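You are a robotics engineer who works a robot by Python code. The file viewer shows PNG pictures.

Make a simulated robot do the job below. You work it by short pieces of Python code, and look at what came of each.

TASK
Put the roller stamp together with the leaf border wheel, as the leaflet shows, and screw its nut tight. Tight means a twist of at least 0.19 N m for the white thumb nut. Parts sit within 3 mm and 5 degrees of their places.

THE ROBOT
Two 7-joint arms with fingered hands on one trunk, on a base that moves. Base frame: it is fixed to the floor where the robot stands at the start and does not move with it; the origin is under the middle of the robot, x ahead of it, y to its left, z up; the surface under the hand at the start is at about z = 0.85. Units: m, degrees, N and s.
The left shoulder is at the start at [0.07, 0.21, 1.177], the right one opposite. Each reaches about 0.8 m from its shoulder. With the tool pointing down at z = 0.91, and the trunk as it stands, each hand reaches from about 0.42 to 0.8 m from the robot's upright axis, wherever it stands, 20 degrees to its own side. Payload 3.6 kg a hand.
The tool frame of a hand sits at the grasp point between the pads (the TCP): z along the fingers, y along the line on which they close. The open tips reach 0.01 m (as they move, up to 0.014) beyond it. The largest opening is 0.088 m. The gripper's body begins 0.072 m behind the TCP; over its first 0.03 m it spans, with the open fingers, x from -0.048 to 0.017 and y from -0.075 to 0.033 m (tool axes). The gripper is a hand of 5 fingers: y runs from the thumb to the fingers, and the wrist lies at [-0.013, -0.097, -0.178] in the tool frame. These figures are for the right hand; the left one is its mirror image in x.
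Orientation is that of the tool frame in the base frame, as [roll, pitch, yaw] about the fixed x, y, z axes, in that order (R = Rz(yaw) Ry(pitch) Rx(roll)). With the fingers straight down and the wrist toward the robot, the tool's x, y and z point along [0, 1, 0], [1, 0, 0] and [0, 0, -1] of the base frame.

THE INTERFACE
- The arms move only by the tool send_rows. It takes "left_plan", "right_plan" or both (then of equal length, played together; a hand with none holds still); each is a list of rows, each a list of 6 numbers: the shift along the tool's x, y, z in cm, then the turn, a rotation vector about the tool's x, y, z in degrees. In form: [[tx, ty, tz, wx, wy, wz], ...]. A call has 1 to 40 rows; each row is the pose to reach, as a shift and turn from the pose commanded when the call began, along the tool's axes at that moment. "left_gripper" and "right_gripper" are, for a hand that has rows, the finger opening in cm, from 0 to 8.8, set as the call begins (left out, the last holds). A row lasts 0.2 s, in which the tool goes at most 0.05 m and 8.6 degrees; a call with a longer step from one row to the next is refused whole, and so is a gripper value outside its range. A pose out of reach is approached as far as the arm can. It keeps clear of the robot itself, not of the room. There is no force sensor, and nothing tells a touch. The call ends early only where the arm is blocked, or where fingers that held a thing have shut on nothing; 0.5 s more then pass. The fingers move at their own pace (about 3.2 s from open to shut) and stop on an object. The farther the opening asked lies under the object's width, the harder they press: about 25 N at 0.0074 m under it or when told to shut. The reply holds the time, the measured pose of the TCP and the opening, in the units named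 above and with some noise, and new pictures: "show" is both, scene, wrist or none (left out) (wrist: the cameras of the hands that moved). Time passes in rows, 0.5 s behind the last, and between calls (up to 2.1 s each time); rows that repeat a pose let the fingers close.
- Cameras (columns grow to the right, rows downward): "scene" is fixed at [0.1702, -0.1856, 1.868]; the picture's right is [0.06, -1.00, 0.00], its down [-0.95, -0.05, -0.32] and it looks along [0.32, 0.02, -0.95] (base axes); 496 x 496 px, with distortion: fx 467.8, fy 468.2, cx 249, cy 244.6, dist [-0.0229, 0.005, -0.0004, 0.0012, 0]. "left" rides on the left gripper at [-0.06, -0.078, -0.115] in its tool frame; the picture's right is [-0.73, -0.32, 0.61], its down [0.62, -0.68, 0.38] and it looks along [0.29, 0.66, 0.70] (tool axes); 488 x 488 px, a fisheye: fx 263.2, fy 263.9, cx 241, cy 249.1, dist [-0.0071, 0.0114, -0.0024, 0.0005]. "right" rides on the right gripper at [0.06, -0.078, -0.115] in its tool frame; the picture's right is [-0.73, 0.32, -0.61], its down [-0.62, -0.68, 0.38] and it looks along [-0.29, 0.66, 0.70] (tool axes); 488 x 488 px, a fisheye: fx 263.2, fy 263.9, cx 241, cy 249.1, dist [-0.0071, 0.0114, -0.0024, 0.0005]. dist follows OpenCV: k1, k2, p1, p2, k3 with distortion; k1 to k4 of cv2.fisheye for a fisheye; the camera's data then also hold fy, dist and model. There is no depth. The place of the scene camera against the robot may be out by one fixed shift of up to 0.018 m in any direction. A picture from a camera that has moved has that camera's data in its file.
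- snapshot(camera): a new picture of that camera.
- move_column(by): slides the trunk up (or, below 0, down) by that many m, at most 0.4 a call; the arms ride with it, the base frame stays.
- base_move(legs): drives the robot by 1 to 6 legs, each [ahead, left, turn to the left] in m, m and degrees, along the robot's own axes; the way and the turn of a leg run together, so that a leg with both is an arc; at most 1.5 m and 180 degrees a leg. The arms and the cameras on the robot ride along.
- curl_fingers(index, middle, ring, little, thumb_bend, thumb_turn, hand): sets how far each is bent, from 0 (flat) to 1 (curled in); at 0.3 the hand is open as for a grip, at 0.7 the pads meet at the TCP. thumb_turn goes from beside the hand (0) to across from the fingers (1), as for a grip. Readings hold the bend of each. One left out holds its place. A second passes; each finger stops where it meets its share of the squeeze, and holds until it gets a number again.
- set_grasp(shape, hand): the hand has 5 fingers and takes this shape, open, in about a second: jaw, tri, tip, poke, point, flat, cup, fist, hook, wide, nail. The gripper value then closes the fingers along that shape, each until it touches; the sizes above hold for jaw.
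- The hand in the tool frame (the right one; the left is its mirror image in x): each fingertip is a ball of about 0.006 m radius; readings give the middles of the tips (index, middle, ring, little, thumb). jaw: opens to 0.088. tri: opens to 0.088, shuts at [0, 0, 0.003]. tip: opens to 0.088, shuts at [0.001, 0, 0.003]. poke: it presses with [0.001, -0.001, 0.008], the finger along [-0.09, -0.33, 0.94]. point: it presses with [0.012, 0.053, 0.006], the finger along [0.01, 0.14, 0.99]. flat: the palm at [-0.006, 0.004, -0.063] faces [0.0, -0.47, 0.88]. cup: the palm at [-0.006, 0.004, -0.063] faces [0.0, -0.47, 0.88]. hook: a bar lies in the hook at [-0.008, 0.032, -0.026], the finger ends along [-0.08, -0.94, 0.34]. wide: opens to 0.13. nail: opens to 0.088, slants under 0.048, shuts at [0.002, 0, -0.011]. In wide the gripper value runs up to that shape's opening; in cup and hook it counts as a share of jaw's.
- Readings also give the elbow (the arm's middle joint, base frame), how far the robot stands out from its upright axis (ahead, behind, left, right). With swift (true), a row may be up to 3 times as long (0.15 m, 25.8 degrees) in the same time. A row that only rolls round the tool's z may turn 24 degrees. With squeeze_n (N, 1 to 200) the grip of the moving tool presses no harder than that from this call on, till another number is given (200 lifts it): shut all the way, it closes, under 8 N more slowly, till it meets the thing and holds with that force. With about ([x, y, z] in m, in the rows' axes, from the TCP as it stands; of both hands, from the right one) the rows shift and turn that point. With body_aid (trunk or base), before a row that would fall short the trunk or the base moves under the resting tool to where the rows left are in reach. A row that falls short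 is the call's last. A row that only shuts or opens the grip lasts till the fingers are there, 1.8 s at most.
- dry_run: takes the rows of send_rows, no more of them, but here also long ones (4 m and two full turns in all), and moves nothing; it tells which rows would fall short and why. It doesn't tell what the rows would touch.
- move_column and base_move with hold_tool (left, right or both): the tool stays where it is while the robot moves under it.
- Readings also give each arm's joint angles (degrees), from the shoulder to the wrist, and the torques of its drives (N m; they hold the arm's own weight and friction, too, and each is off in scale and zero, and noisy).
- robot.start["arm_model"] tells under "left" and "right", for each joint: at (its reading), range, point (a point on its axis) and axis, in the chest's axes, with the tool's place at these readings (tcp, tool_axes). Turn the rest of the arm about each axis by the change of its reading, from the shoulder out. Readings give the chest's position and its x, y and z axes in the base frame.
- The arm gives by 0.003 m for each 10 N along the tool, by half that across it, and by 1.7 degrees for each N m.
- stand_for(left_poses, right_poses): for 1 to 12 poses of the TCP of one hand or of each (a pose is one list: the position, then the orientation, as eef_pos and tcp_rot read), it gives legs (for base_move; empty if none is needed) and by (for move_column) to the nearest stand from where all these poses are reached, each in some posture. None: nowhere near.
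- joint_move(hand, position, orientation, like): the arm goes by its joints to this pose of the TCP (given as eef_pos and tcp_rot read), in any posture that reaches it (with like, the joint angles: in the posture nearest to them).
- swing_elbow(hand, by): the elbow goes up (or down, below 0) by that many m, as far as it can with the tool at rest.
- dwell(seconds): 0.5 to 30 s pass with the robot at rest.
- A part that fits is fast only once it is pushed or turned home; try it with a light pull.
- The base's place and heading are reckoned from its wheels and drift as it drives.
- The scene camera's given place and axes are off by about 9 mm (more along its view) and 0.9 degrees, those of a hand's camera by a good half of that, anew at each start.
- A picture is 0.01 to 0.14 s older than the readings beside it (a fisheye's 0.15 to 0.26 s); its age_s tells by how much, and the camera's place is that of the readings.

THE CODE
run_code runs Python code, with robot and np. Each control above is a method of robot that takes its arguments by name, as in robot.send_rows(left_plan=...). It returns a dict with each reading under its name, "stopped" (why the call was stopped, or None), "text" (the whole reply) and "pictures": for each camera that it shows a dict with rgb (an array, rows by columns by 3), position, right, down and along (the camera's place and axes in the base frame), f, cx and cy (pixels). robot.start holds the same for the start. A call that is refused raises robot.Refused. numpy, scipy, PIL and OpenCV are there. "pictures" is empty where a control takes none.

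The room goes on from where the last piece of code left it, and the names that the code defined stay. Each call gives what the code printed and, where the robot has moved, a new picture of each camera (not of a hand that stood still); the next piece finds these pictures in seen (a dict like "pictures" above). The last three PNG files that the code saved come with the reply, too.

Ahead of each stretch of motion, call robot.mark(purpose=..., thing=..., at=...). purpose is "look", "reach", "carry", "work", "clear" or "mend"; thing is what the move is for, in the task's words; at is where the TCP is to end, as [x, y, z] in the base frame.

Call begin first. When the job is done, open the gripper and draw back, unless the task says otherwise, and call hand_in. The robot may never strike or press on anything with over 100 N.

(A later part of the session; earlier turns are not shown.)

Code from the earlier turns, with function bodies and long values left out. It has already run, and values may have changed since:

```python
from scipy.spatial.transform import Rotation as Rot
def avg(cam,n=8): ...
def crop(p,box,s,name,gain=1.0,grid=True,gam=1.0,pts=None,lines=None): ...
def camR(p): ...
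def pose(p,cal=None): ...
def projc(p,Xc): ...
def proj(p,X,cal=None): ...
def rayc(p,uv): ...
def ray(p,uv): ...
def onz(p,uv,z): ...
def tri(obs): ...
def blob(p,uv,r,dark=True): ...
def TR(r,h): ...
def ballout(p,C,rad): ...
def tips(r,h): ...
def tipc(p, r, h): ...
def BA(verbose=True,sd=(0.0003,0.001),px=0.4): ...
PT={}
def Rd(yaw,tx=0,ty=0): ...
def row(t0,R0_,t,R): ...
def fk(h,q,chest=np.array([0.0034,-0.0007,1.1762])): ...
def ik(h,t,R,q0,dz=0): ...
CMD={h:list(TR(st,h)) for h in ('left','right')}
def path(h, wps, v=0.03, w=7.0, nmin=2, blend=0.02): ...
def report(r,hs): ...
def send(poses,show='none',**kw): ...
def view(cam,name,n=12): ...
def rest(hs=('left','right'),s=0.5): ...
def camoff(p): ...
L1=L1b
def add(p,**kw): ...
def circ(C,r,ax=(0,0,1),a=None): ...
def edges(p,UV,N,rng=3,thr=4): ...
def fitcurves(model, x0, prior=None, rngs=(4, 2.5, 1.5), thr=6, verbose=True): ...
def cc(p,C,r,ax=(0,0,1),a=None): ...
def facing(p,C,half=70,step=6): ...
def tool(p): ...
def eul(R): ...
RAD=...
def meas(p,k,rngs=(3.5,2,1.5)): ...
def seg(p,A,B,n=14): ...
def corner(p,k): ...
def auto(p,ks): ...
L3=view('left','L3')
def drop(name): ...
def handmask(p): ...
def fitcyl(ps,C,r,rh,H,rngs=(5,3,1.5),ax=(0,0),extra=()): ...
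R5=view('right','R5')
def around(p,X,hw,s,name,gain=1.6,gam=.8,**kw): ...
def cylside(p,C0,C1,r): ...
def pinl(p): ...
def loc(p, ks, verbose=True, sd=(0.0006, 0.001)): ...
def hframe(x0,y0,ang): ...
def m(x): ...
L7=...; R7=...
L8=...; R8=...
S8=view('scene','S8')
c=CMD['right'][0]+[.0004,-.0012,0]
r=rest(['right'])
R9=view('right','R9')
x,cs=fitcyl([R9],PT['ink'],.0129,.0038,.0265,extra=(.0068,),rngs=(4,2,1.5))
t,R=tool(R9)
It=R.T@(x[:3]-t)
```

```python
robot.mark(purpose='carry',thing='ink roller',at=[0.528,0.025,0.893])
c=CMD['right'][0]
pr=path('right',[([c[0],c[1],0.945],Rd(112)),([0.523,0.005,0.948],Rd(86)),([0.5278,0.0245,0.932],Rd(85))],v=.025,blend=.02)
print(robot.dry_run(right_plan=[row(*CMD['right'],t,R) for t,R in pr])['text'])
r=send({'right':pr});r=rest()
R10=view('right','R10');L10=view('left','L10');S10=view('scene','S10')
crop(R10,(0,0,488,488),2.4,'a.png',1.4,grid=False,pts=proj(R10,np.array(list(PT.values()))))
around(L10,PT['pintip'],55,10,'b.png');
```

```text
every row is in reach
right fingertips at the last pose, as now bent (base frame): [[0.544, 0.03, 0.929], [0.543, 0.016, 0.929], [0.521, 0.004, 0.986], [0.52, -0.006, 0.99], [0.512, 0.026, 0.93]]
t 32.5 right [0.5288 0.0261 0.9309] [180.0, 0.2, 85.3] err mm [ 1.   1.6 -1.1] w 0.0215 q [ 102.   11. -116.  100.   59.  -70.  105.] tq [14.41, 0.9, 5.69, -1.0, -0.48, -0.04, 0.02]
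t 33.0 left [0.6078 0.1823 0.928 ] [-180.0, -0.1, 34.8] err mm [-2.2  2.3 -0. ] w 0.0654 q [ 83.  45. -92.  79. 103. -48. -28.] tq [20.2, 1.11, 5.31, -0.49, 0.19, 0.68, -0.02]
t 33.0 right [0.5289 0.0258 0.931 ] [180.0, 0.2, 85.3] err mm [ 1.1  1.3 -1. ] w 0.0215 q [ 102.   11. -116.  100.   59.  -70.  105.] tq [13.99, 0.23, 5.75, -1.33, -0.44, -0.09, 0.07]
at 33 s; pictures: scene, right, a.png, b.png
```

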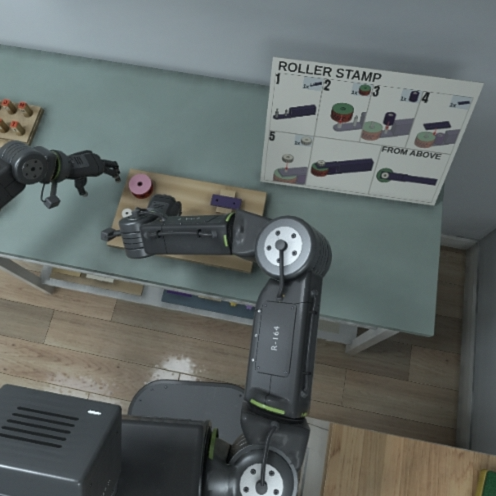

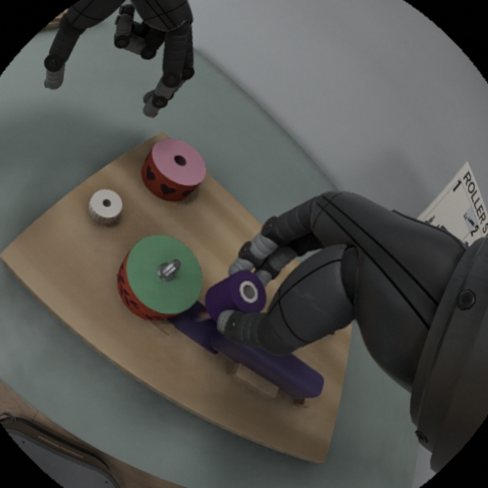

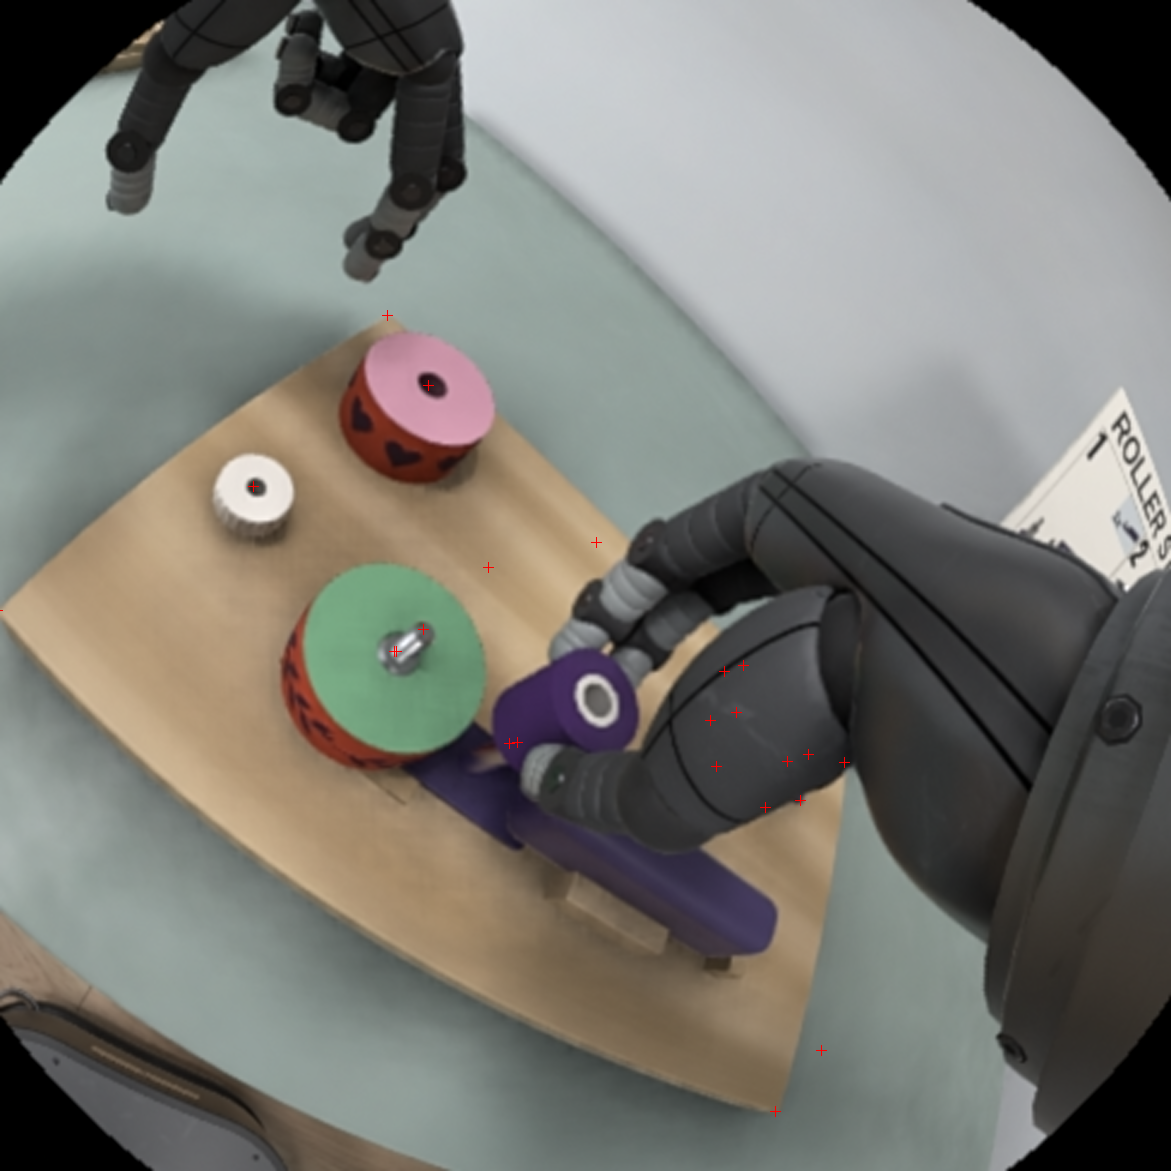

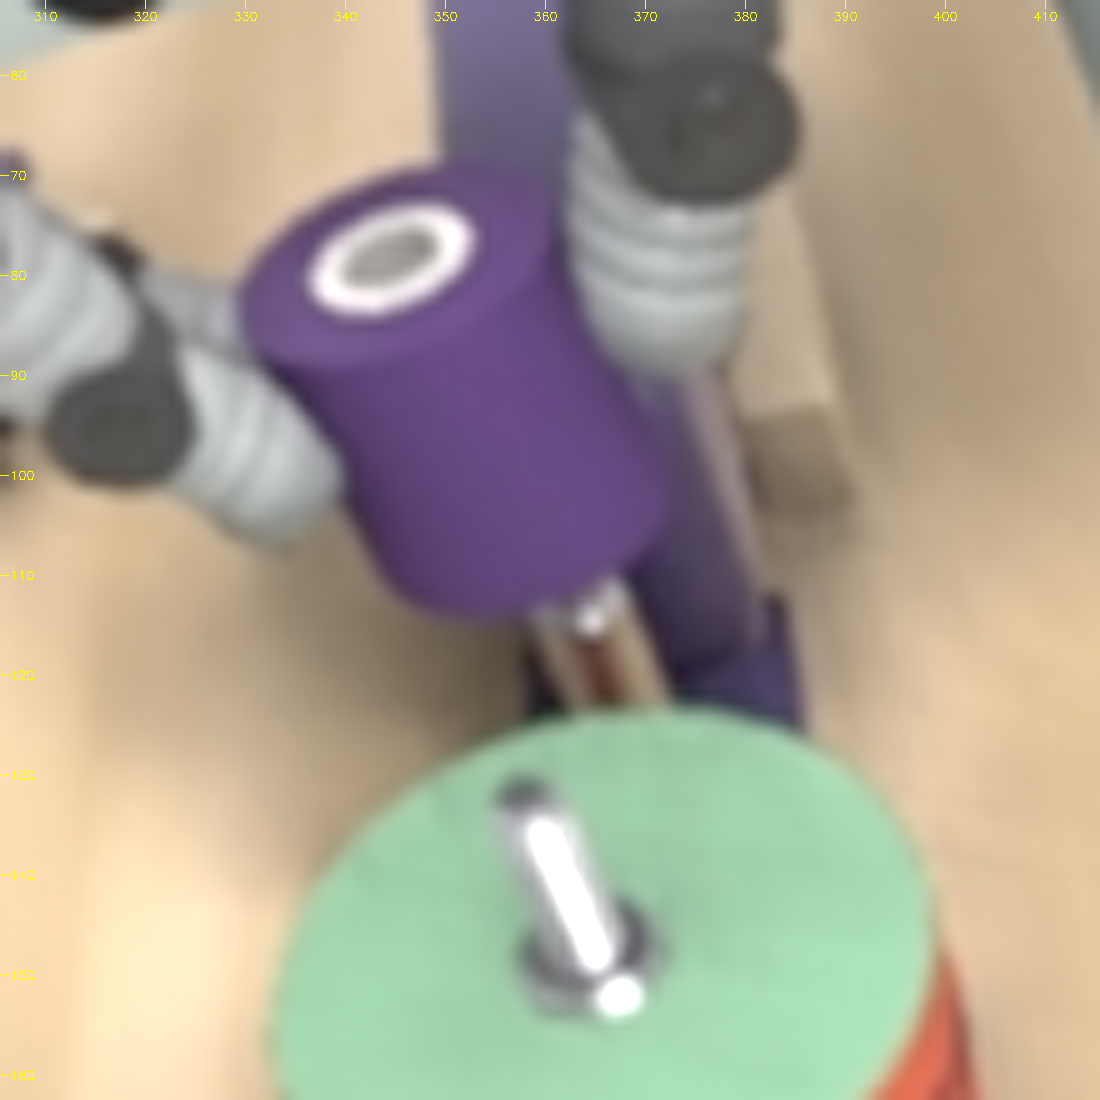

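```python
auto(R10,['wh','pink','nut','cNR','cNL']);auto(L10,['wh','pink','nut','cNL','h1'])
t,R=tool(R10);PT['i10']=tri([(R10,(248.5,291.5)),(L10,(344.6,78.3))])[0];RAD['i10']=[.0038,.0068]
auto(R10,['i10']);auto(L10,['i10'])
add(L10,axtip=(357.8,132.0))
BA(sd=(0.0006,0.001))
def fitcyl2(ps,C,r,rh,H,extra=(),rngs=(3,2,1.5),ax=(0,0),side=(0.1,0.95)):
    fa={p['name']:facing(p,np.array(C),80) for p in ps}
    def m(x):
        a=np.array([x[3],x[4],1]);a=a/np.linalg.norm(a);rr=x[5]
        return sum([[cc(p,x[:3]-a*x[7],rr,a,a=fa[p['name']]+180),cc(p,x[:3],rh,a,a=np.arange(0,360,15)),cc(p,x[:3]-a*x[6],rr,a,a=fa[p['name']])]+cylside(p,x[:3]-a*H*side[0],x[:3]-a*H*side[1],rr)+[cc(p,x[:3],e,a,a=np.arange(0,360,12)) for e in extra] for p in ps],[])
    x=fitcurves(m,[*C,*ax,r,H,0],prior=[.005,.005,.005,.1,.1,.0003,.0005,.0003],rngs=rngs,thr=4);return x,m(x)
x,cs=fitcyl2([R10,L10],PT['i10'],.0129,.0038,.0265,extra=(.0068,))
t,R=tool(R10);It=R.T@(x[:3]-t);print(It,t,'bottom',x[:3]-x[6]*np.array([x[3],x[4],1]))
B=PT['pinsh']
def m(x): return sum([cylside(p,[x[0],x[1],a],[x[0],x[1],b],x[2]) for p,a,b in ((L7,.884,.897),(L10,.890,.897),(L8,.890,.897),(R7,.88,.897),(R8,.88,.897),(R5,.88,.897))],[])+[cc(L1,[x[0],x[1],.8995],x[2]),cc(L3,[x[0],x[1],.8995],x[2])]
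xp=fitcurves(m,[B[0],B[1],.004],rngs=(2,1.5),thr=3)
around(R10,x[:3],55,9,'a.png',gain=2,lines=[proj(R10,c[1]) for c in cs+m(xp) if c[0] is R10]);
around(L10,PT['pintip'],55,9,'b.png',lines=[proj(L10,c[1]) for c in cs+m(xp) if c[0] is L10]);
```

```text
{'wh': [2.4, 1.3], 'pink': [1.5, -0.1], 'nut': [1.3, 0.3], 'cNR': [0.9, 1.8], 'cNL': [0.4, 0.5]}
{'wh': [0.2, 0.2], 'pink': [0.2, 0.5], 'nut': [0.1, 0.5], 'cNL': [0.2, 1.0], 'h1': [0.5, 0.1]}
{'i10': [0.9, -0.8]}
{'i10': [0.7, 0.4]}
scene [  1.3   2.5 -22. ] [-0.01 -0.21 -0.24] +- [5.3 5.4 2.9] [0.29 0.28 0.14]
left [ 2.7 -3.7 -2. ] [-0.04  0.15  0.14] +- [0.5 0.5 0.7] [0.1  0.11 0.09]
right [-1.3  1.3 -0.6] [0.43 0.21 0.31] +- [0.5 0.6 0.8] [0.13 0.1  0.09]
pink [0.6316 0.1023 0.8957] [0.6 0.4 0.7] L1:0.2 L3:0.3 S0:0.1 L0:0.1 R0:0.1 R5:0.2 L8:0.2 R8:0.2 S8:0.0 R10:0.3 L10:0.0
green [0.6206 0.0181 0.8957] [0.7 0.4 0.7] L1:0.1 S0:0.1 L0:0.2 R0:0.1
nut [0.5616 0.126  0.8819] [0.6 0.4 0.7] L1:0.1 S0:0.1 L0:0.1 L8:0.1 S8:0.1 R7:0.4 R10:0.0 L10:0.1
h1 [ 0.6069 -0.0814  0.8828] [0.6 0.4 0.7] S0:0.2 R0:0.1 L1:0.1 L3:0.1 L4:0.0 L0:0.3 L5:0.1 S5:0.2 R5:0.1 L8:0.1 R8:0.1 R7:0.1 L7:0.1 L10:0.3
h2 [ 0.6017 -0.1216  0.8828] [0.7 0.5 0.7] S0:0.1 L0:0.3 R0:0.1 L1:0.2 L3:0.1 L4:0.1 L5:0.0 S5:0.1 L7:0.1
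ink [ 0.4715 -0.1564  0.896 ] [0.6 0.4 0.7] S0:0.2 L4:0.1 R0:0.3 L5:0.0 R5:0.1 R8:0.1 R7:0.2 L7:0.1
cFL [0.6845 0.1405 0.8688] [0.9 0.7 0.7] R0:0.3 S0:0.1 L0:0.1
cFR [ 0.6407 -0.1967  0.8689] [0.8 0.7 0.7] L1:0.1 L3:0.3 L4:0.2 S0:0.2 L0:0.2 R0:0.3 L5:0.2
cNR [ 0.4421 -0.1715  0.8688] [0.6 0.5 0.7] S0:0.1 L4:0.0 R0:0.8 L5:0.1 R5:0.2 R7:0.3 L7:0.1 R10:0.9
p1 [ 0.6222 -0.0696  0.8828] [0.7 0.5 0.7] S0:0.1 L0:0.6 R0:0.1 L1:0.3
p2 [ 0.6136 -0.1382  0.8828] [0.7 0.6 0.7] S0:0.2 L0:0.2 R0:0.6 L1:0.1
cNL [0.4866 0.1663 0.8688] [0.6 0.5 0.7] S0:0.3 L4:0.1 L0:0.2 L5:0.2 R5:0.2 L8:0.0 R8:0.0 R7:0.1 L7:0.4 R10:0.1 L10:0.2
axtip [0.5334 0.0651 0.917 ] [0.6 0.4 0.7] S0:0.3 L1:0.2 L0:0.7 L10:0.1
pintip [0.528  0.0246 0.9042] [0.6 0.4 1.2] S0:0.2 L0:0.4 R0:0.3 L1:0.2
axsh [0.5336 0.065  0.9001] [0.6 0.5 1.1] L0:0.2 L1:0.1
pinsh [0.5287 0.0248 0.9002] [0.6 0.4 1.1] L0:0.3 L1:0.1 L3:0.1
p3 [ 0.5941 -0.0663  0.8827] [0.7 0.5 0.7] L1:0.2 L0:0.8 R0:0.2
p4 [ 0.5862 -0.1346  0.8828] [0.7 0.5 0.7] L1:0.2 L0:0.3 R0:0.1
b1 [ 0.6398 -0.088   0.877 ] [0.9 0.6 1. ] L1:0.1 L0:0.2
b2 [ 0.5802 -0.0798  0.877 ] [0.7 0.5 1. ] L1:0.1 L0:0.2 R0:0.1
b3 [ 0.576  -0.1158  0.877 ] [0.7 0.6 1. ] L1:0.2 L0:0.3 R0:0.3
w5 [0.533  0.066  0.9512] [0.8 0.5 0.9] R5:0.0 L5:0.1 S5:0.2
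wh [0.5336 0.0651 0.8996] [0.5 0.4 0.6] L8:0.2 R8:0.1 S8:0.1 R7:0.2 L7:0.3 R10:0.3 L10:0.1
i10 [0.5301 0.0268 0.9385] [0.6 0.6 0.8] R10:0.1 L10:0.1
L0 [ 0.12  0.04 -0.02] [ 0.01  0.   -0.03]
R0 [ 0.12 -0.14  0.09] [-0.01 -0.01  0.01]
L1 [ 0.34 -0.12 -0.13] [ 0.   -0.01 -0.02]
L3 [-0.5   1.   -0.16] [0.02 0.01 0.04]
L4 [ 0.19 -0.24  0.04] [-0.01 -0.   -0.02]
R5 [-0.3  -0.09 -0.11] [ 0.01  0.01 -0.02]
L5 [ 0.09 -0.2   0.2 ] [-0.01  0.   -0.02]
L8 [-0.27  0.2   0.19] [-0.  0.  0.]
R8 [0.17 0.51 0.18] [ 0.01 -0.01  0.01]
R7 [-0.27 -0.    0.02] [ 0.02  0.   -0.04]
L7 [ 0.06 -1.29 -0.02] [-0.02 -0.01  0.03]
R10 [ 0.19  0.81 -0.65] [0.   0.01 0.06]
L10 [ 0.02 -0.46  0.22] [-0.02 -0.    0.02]
fit [ 0.5302  0.0266  0.9384  0.0264 -0.0023  0.013   0.0261  0.0001] +- [0.0001 0.0001 0.0001 0.0048 0.006  0.0001 0.0001 0.0001] n [25, 24, 23, 10, 2, 30, 21, 17, 25, 6, 8, 30] med px 0.19
[ 0.0005  0.0016 -0.0073] [0.5285 0.0262 0.9311] bottom [0.5295 0.0267 0.9123]
fit [0.5287 0.025  0.0041] +- [0. 0. 0.] n [4, 8, 10, 10, 10, 10, 9, 10, 3, 10, 10, 10, 44, 45] med px 0.22
at 33 s; pictures: a.png, b.png
```

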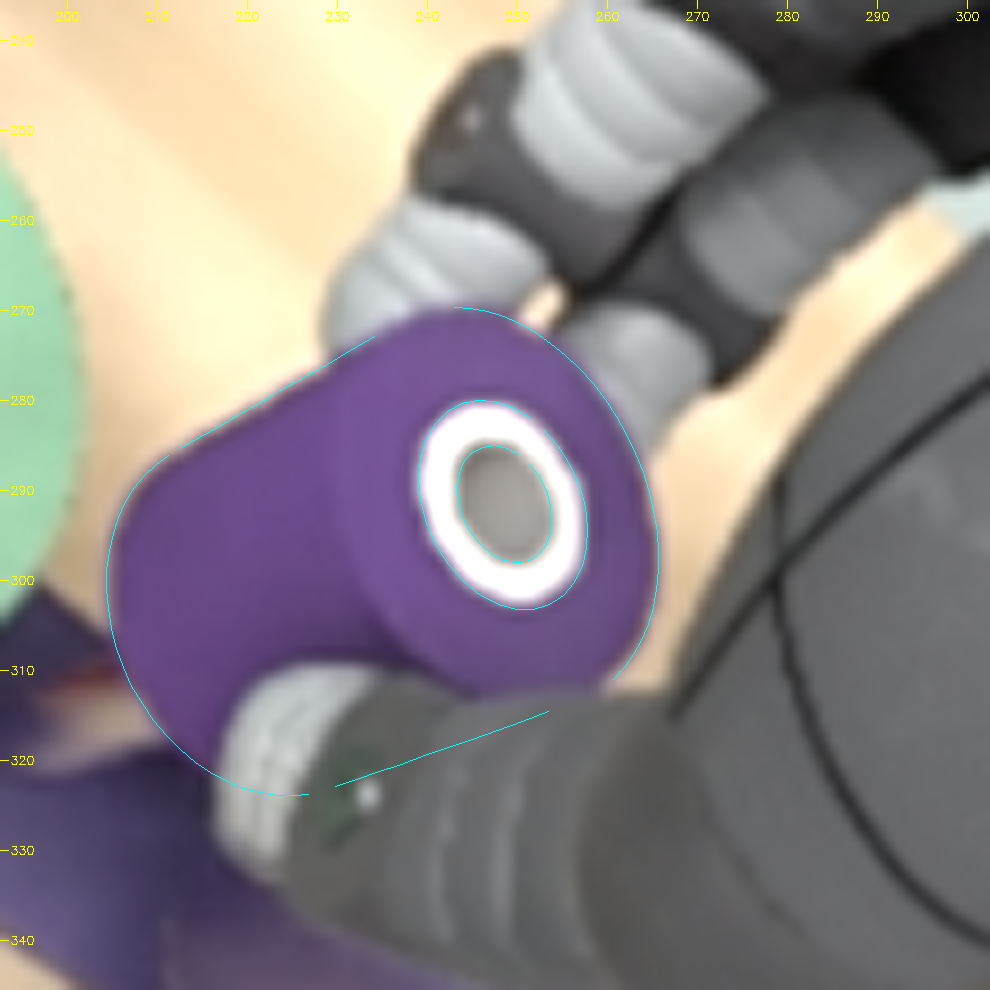

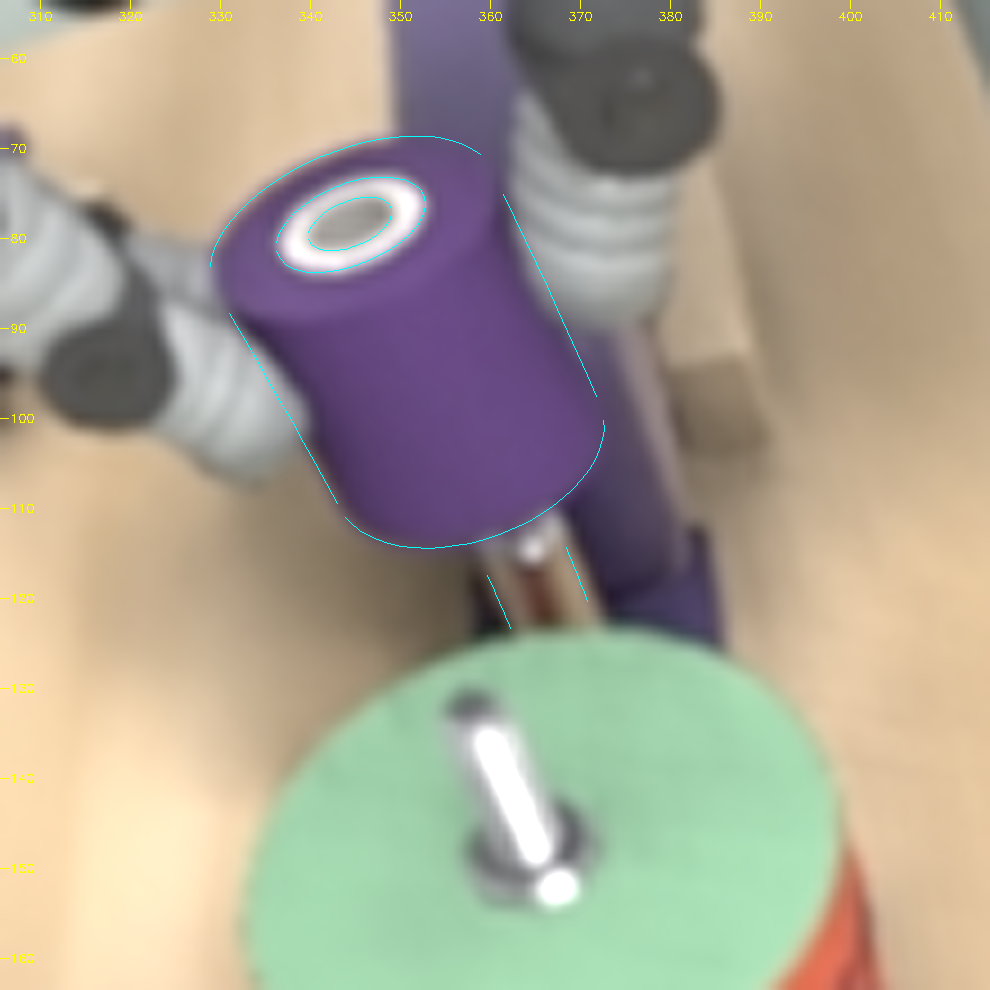

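```python
def corr(h,piv,shift,rotv=(0,0,0)):
    Q=Rot.from_rotvec(np.radians(rotv)).as_matrix();t,R=CMD[h];piv=np.array(piv)
    return piv+Q@(t-piv)+np.array(shift),Q@R
g,Rg=corr('right',[.5295,.0267,.9123],[-.0008,-.0018,-.0105],[0,-1.3,0])
r=send({'right':path('right',[(g+[0,0,.006],Rg),(g,Rg)],v=.004,blend=.001)});r=rest(['right'])
def inkmeas(n):
    Rv=view('right','R%d'%n);Lv=view('left','L%d'%n)
    loc(Rv,['wh','pink','nut','cNR','cNL']);loc(Lv,['wh','pink','nut','cNL'])
    t,R=tool(Rv);x,cs=fitcyl2([Rv,Lv],t+R@It,.013,.0038,.0261,extra=(.0068,))
    print(R.T@(x[:3]-t),'bottom',x[:3]-x[6]*np.array([x[3],x[4],1]))
    around(Rv,x[:3],55,9,'a.png',gain=2,lines=[proj(Rv,c[1]) for c in cs if c[0] is Rv]);
    around(Lv,PT['pintip'],55,9,'b.png',lines=[proj(Lv,c[1]) for c in cs if c[0] is Lv]);
    return Rv,Lv,x
R11,L11,x=inkmeas(11)
```

```text
t 34.2 right [0.5275 0.0227 0.9217] [178.8, 0.1, 85.1] err mm [0.9 0.  0.2] w 0.0215 q [ 101.   11. -117.  101.   56.  -70.  107.] tq [13.34, 0.72, 5.75, -1.26, -0.52, -0.03, 0.07]
t 34.7 right [0.5275 0.0225 0.9216] [178.8, 0.2, 85.1] err mm [ 0.9 -0.2  0.1] w 0.0215 q [ 101.   11. -117.  101.   56.  -70.  107.] tq [13.84, 0.42, 5.75, -1.23, -0.42, -0.09, 0.06]
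R11 d [-0.68  0.9  -0.38] [-0.01  0.03  0.04] res [0.2 0.3 0.2 1.9 0.1] tcp [0.5269 0.0227 0.9214]
L11 d [ 0.   -0.58  0.14] [-0.01 -0.    0.01] res [0.1 0.1 0.  0.1] tcp [0.6084 0.1813 0.9276]
fit [0.5284 0.0231 0.9287 0.009  0.0015 0.0131 0.026  0.    ] +- [0.0001 0.0001 0.0001 0.0051 0.006  0.0001 0.0001 0.0001] n [27, 24, 24, 10, 2, 30, 18, 18, 23, 7, 7, 30] med px 0.22
[ 0.0005  0.0016 -0.0072] bottom [0.5282 0.0231 0.9027]
at 35 s; pictures: scene, right, a.png, b.png
```

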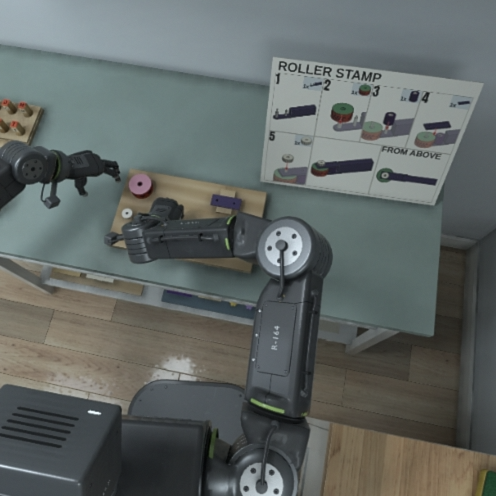

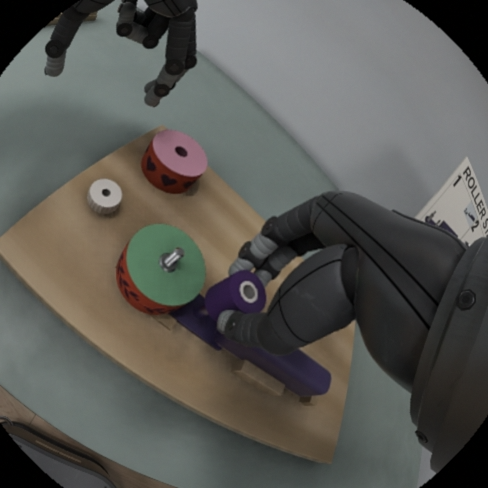

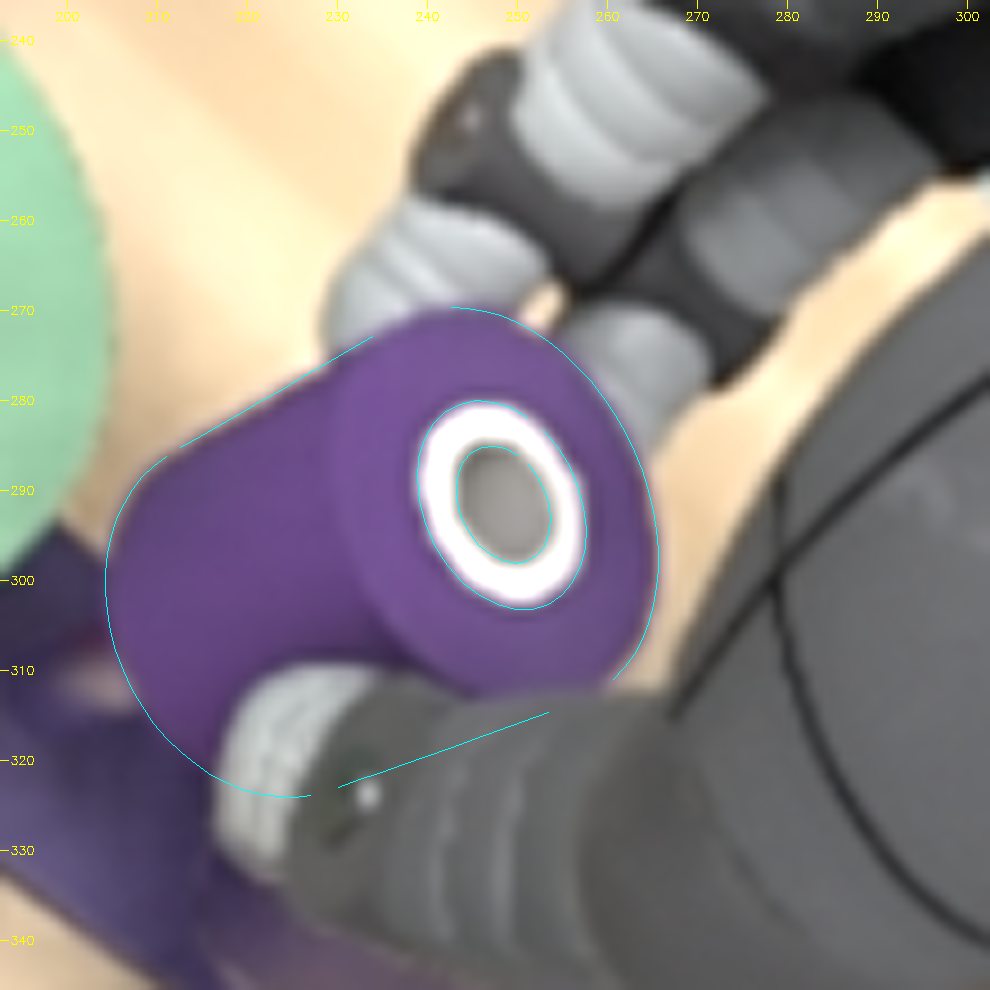

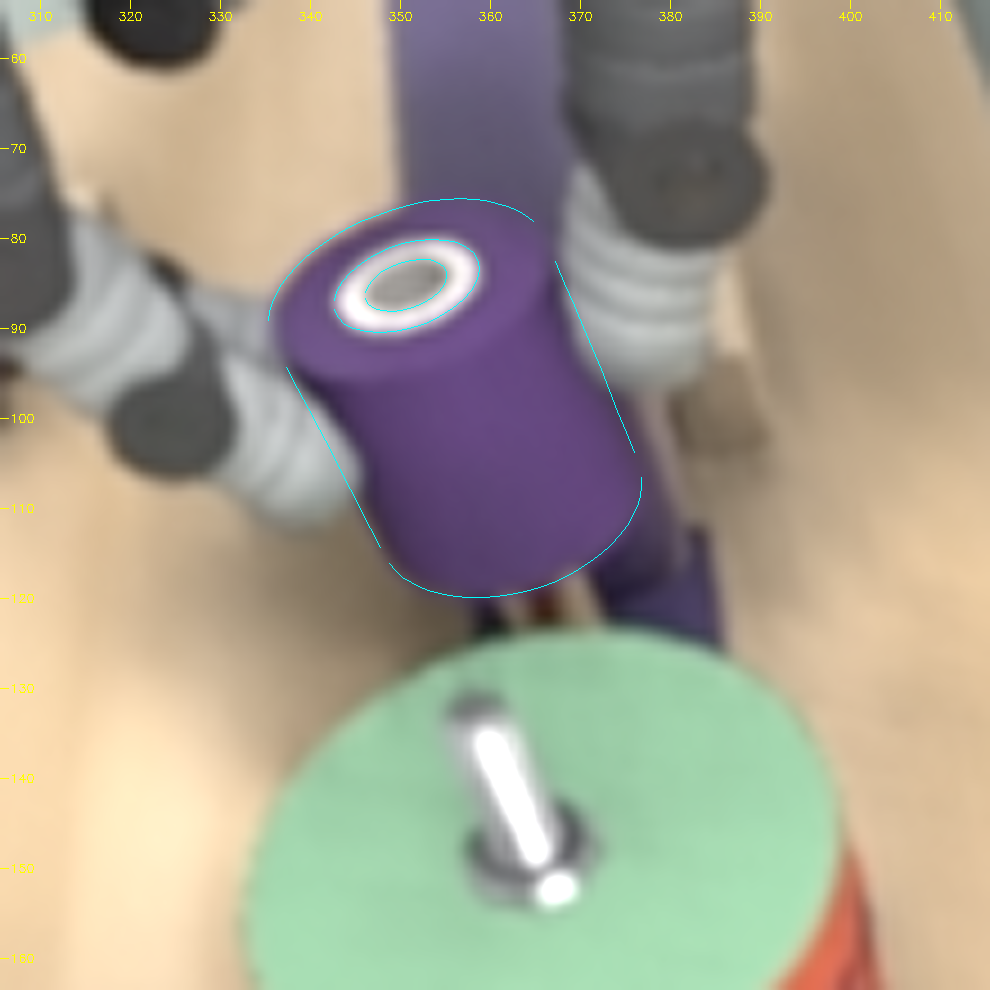

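```python
c,Rg=CMD['right'];g=c+[.0004,.0016,0]
r=send({'right':[(g+[0,0,z],Rg) for z in (-.0005,-.001,-.002,-.0035,-.005)]});r=rest(['right'])
R12,L12,x=inkmeas(12)
```

```text
t 36.0 right [0.5277 0.0223 0.9176] [178.8, 0.2, 85.2] err mm [ 0.7 -2.   1.1] w 0.0206 q [ 100.   11. -117.  100.   55.  -70.  107.] tq [13.4, -0.13, 5.52, -1.17, -0.54, -0.07, 0.11]
t 36.5 right [0.5277 0.0223 0.9176] [178.8, 0.2, 85.2] err mm [ 0.7 -2.   1.1] w 0.0206 q [ 100.   11. -117.  100.   55.  -70.  107.] tq [14.03, 0.46, 5.69, -1.18, -0.46, -0.1, 0.07]
R12 d [ 0.51  0.52 -0.31] [ 0.01 -0.01  0.03] res [0.2 0.3 0.2 0.2 0.2] tcp [0.5272 0.024  0.9168]
L12 d [ 0.01 -0.54  0.14] [-0.01 -0.    0.01] res [0.1 0.1 0.  0.1] tcp [0.6084 0.1813 0.9276]
fit [ 0.5283  0.0246  0.9239 -0.0078 -0.0126  0.013   0.0259 -0.0002] +- [0.0001 0.0001 0.0001 0.0051 0.0072 0.0001 0.0002 0.0001] n [26, 24, 20, 10, 2, 30, 24, 19, 23, 7, 6, 30] med px 0.20
[ 0.0007  0.0012 -0.0071] bottom [0.5285 0.025  0.898 ]
at 36 s; pictures: scene, right, a.png, b.png
```

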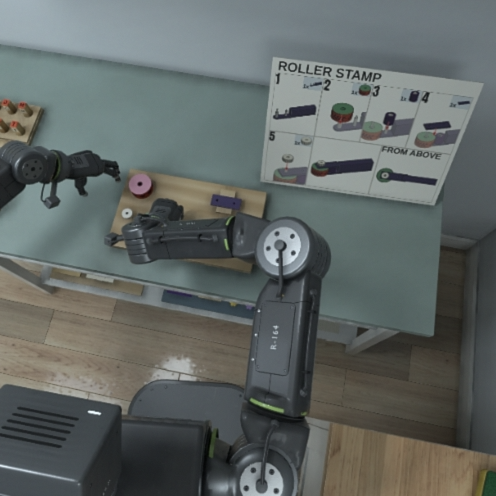

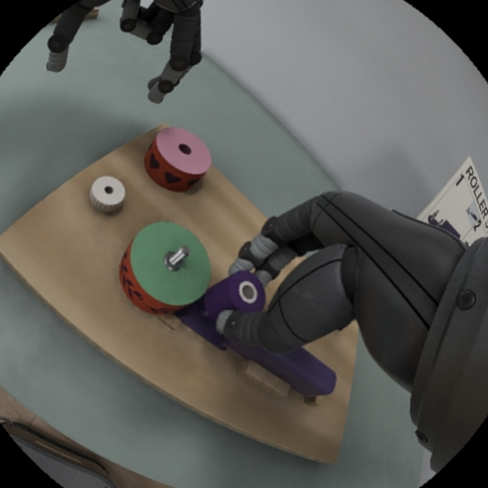

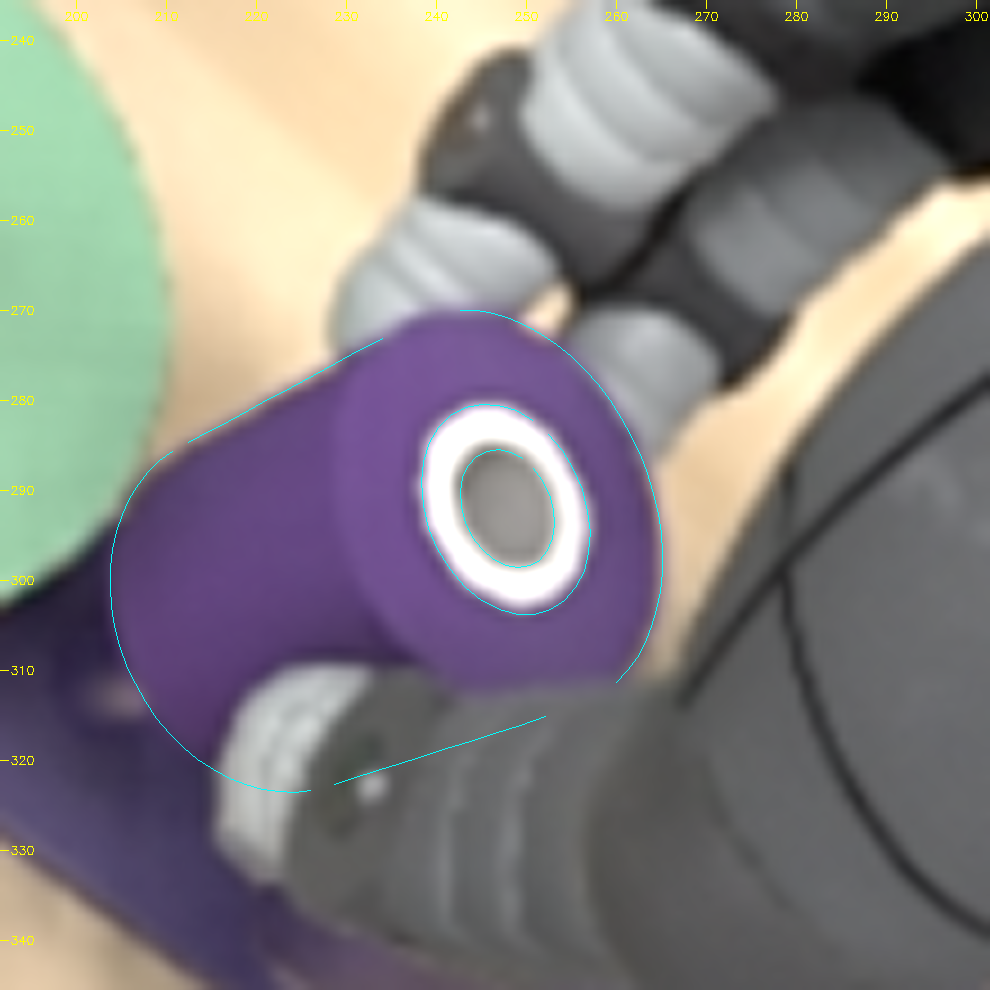

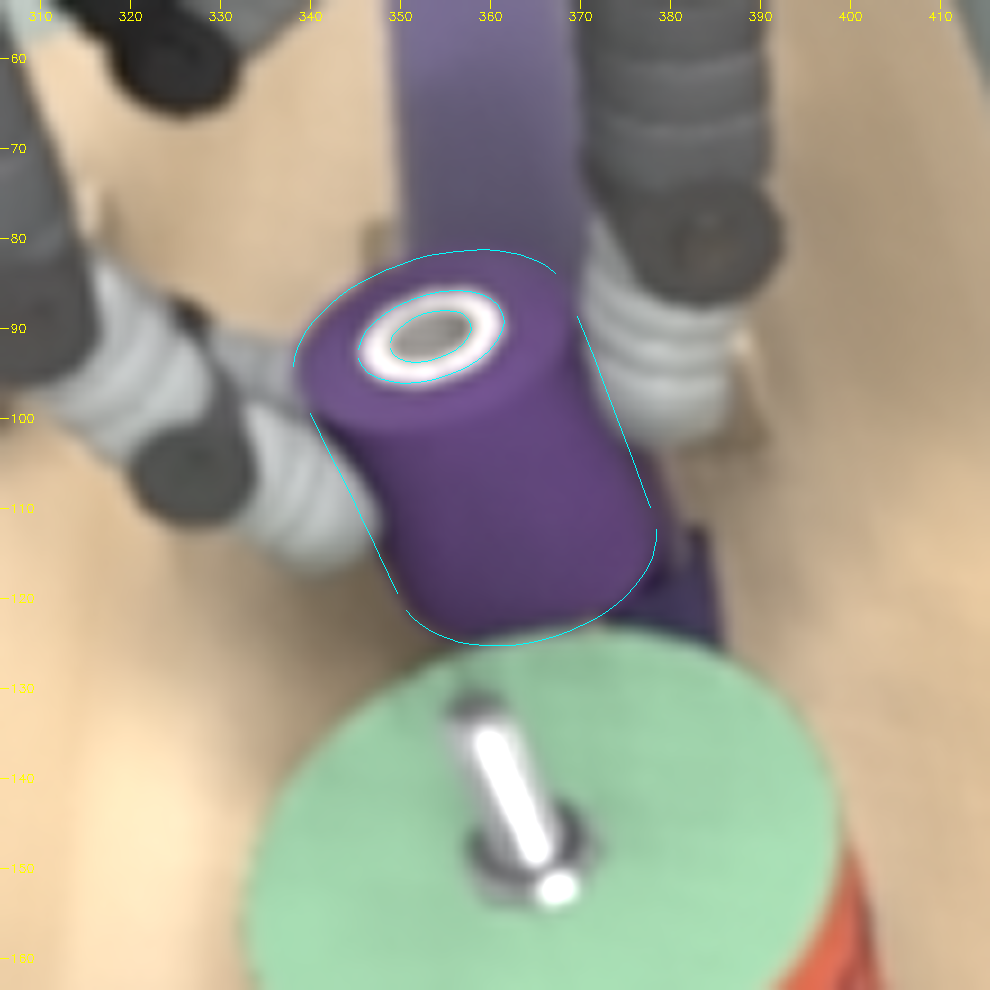

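```python
c,Rg=CMD['right'];g=c+[.0002,.0003,0]
r=send({'right':path('right',[(g+[0,0,-.002],Rg),(g+[0,0,-.0253],Rg)],v=.005,blend=.001)});r=rest(['right'])
R13,L13,x=inkmeas(13)
```

```text
t 38.3 right [0.527  0.0246 0.893 ] [178.8, 0.2, 85.2] err mm [-0.2 -0.   1.8] w 0.0205 q [  97.   10. -118.   99.   52.  -70.  109.] tq [12.51, -0.04, 5.47, -0.69, -0.25, 0.2, 0.03]
t 38.8 right [0.5271 0.0245 0.893 ] [178.8, 0.2, 85.2] err mm [-0.1 -0.1  1.8] w 0.0205 q [  97.   10. -118.   99.   52.  -70.  108.] tq [13.1, 0.03, 5.16, -0.84, -0.28, 0.0, 0.05]
R13 d [ 0.14  1.4  -0.01] [-0.01  0.    0.05] res [0.3 0.3 0.1 2.2 0.2] tcp [0.527  0.0247 0.892 ]
L13 d [ 0.03 -0.46  0.26] [-0.02  0.01  0.03] res [0.3 0.  0.1 0.1] tcp [0.6083 0.1814 0.9277]
fit [ 0.5282  0.0248  0.8998  0.0167 -0.0175  0.0129  0.0261 -0.0002] +- [0.0001 0.0001 0.0001 0.0058 0.0088 0.0001 0.0003 0.0002] n [27, 22, 13, 2, 2, 30, 23, 17, 10, 8, 7, 30] med px 0.28
[ 0.0002  0.0013 -0.0077] bottom [0.5277 0.0253 0.8737]
at 39 s; pictures: scene, right, a.png, b.png
```

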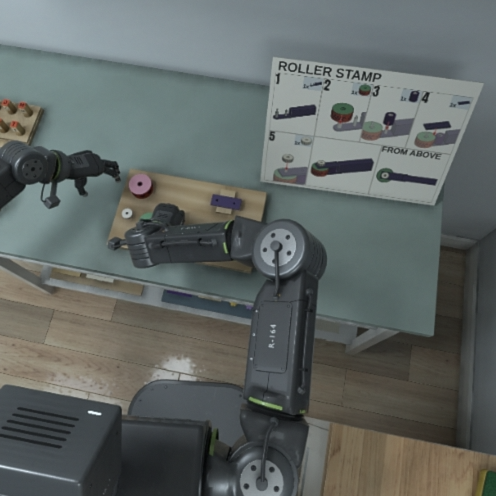

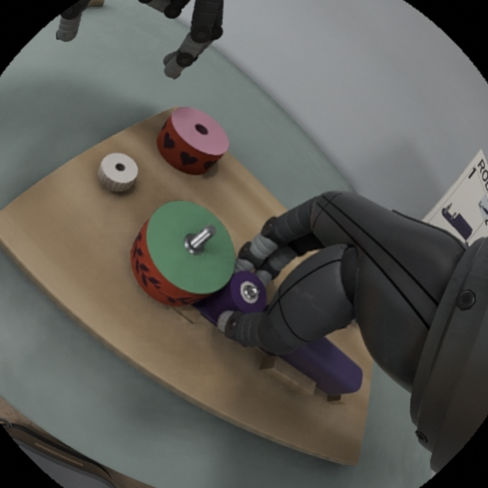

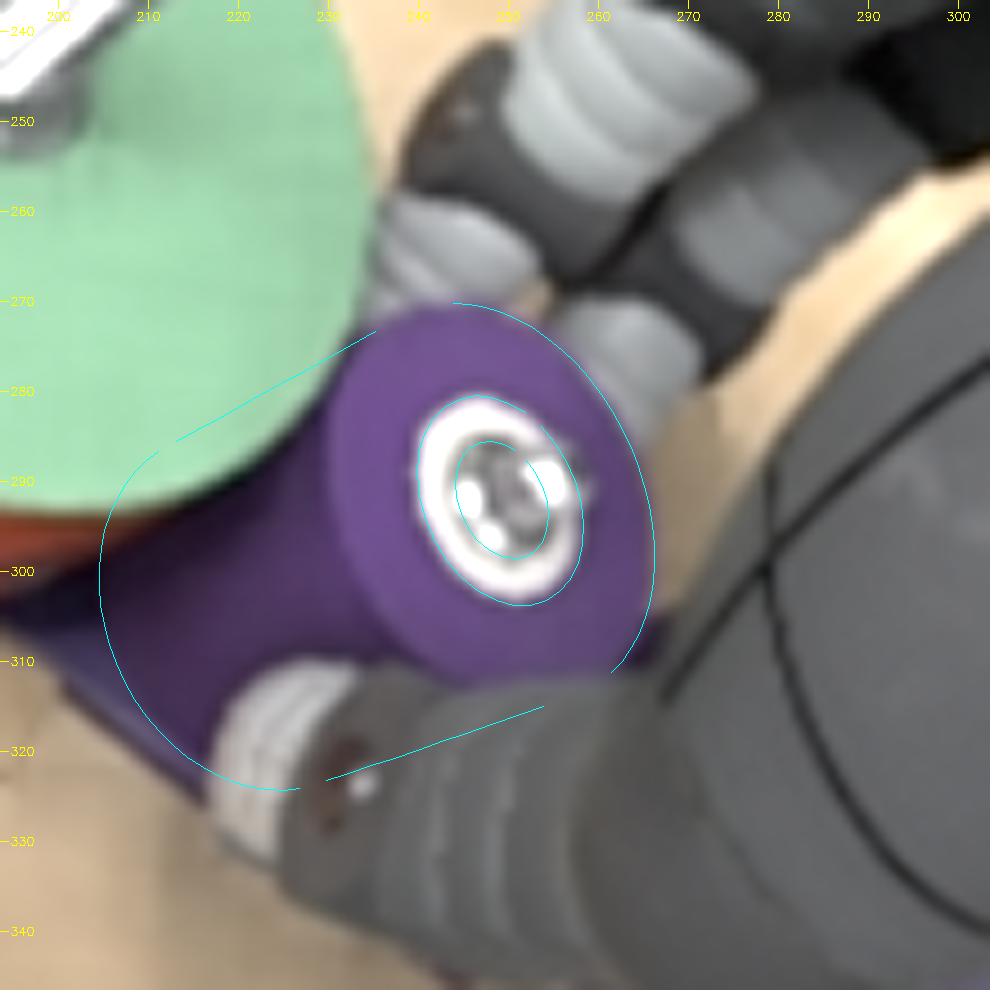

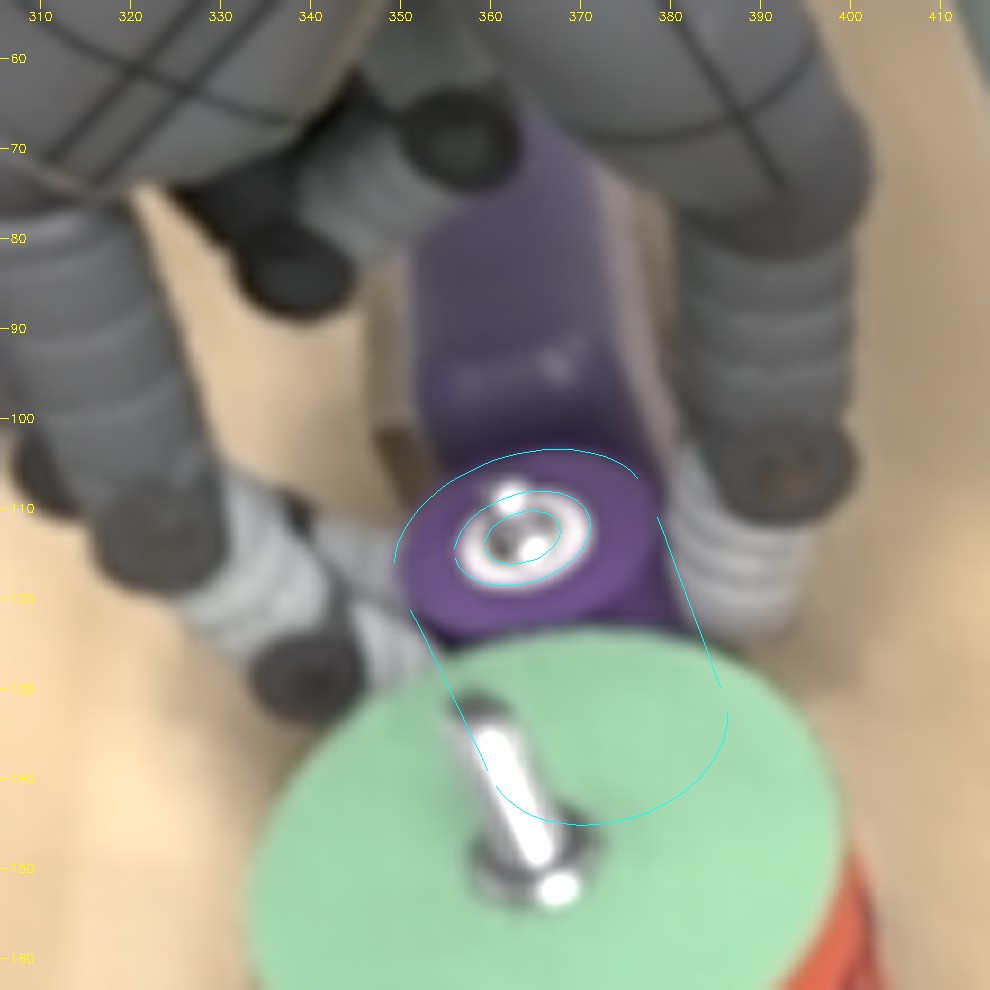

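```python
robot.mark(purpose='clear',thing='ink roller',at=[0.528,0.025,0.93])
c,Rg=CMD['right']
r=send({'right':[(c+[0,0,.001],Rg)]*2},right_gripper=4.0)
if r['right_width']>0.033:
    robot.mark(purpose='reach',thing='cover plate',at=[0.6043,-0.1015,0.886])
    r=send({'right':path('right',[([c[0],c[1],0.94],Rd(84)),([0.598,-0.092,0.935],Rd(82.6)),([0.6037,-0.1012,0.900],Rd(82.5))],v=.022)})
    r=rest()
    R14=view('right','R14');L14=view('left','L14');S14=view('scene','S14')
    print(r['right_fingertips'])
    crop(R14,(0,0,488,488),2.4,'a.png',1.4,grid=False,pts=proj(R14,np.array(list(PT.values()))),lines=[ballout(R14,c,.006) for c in tips(r,'right')])
    around(L14,PT['h1'],45,12,'b.png');
```

```text
t 40.8 right [0.5276 0.0243 0.8914] [178.8, 0.2, 85.2] err mm [ 0.4 -0.3 -0.8] w 0.0401 q [  97.   10. -118.   99.   52.  -70.  109.] tq [13.89, 0.11, 5.71, -0.97, -0.44, -0.11, 0.06]
t 44.1 right [ 0.6043 -0.1028  0.901 ] [-179.7, 0.1, 82.6] err mm [ 0.6 -1.6  1. ] w 0.0401 q [  99.   26. -120.   92.   56.  -57.   91.] tq [14.35, 0.08, 5.73, -0.98, -0.48, 0.04, 0.1]
t 44.6 left [0.6079 0.1819 0.928 ] [-180.0, -0.1, 34.8] err mm [-2.1  1.9 -0. ] w 0.0654 q [ 83.  45. -92.  79. 103. -48. -28.] tq [20.24, 0.7, 5.43, -0.67, 0.18, 0.68, -0.02]
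t 44.6 right [ 0.6041 -0.1027  0.9011] [-179.7, 0.1, 82.6] err mm [ 0.4 -1.5  1.1] w 0.0401 q [  99.   26. -120.   92.   56.  -57.   91.] tq [15.08, -0.61, 5.88, -1.18, -0.4, 0.01, 0.07]
[[0.0075, 0.0258, 0.0024], [-0.007, 0.026, 0.0029], [-0.0215, -0.0057, -0.0458], [-0.0309, -0.0068, -0.0517], [0.0001, -0.0273, 0.0015]]
at 45 s; pictures: scene, right, a.png, b.png
```

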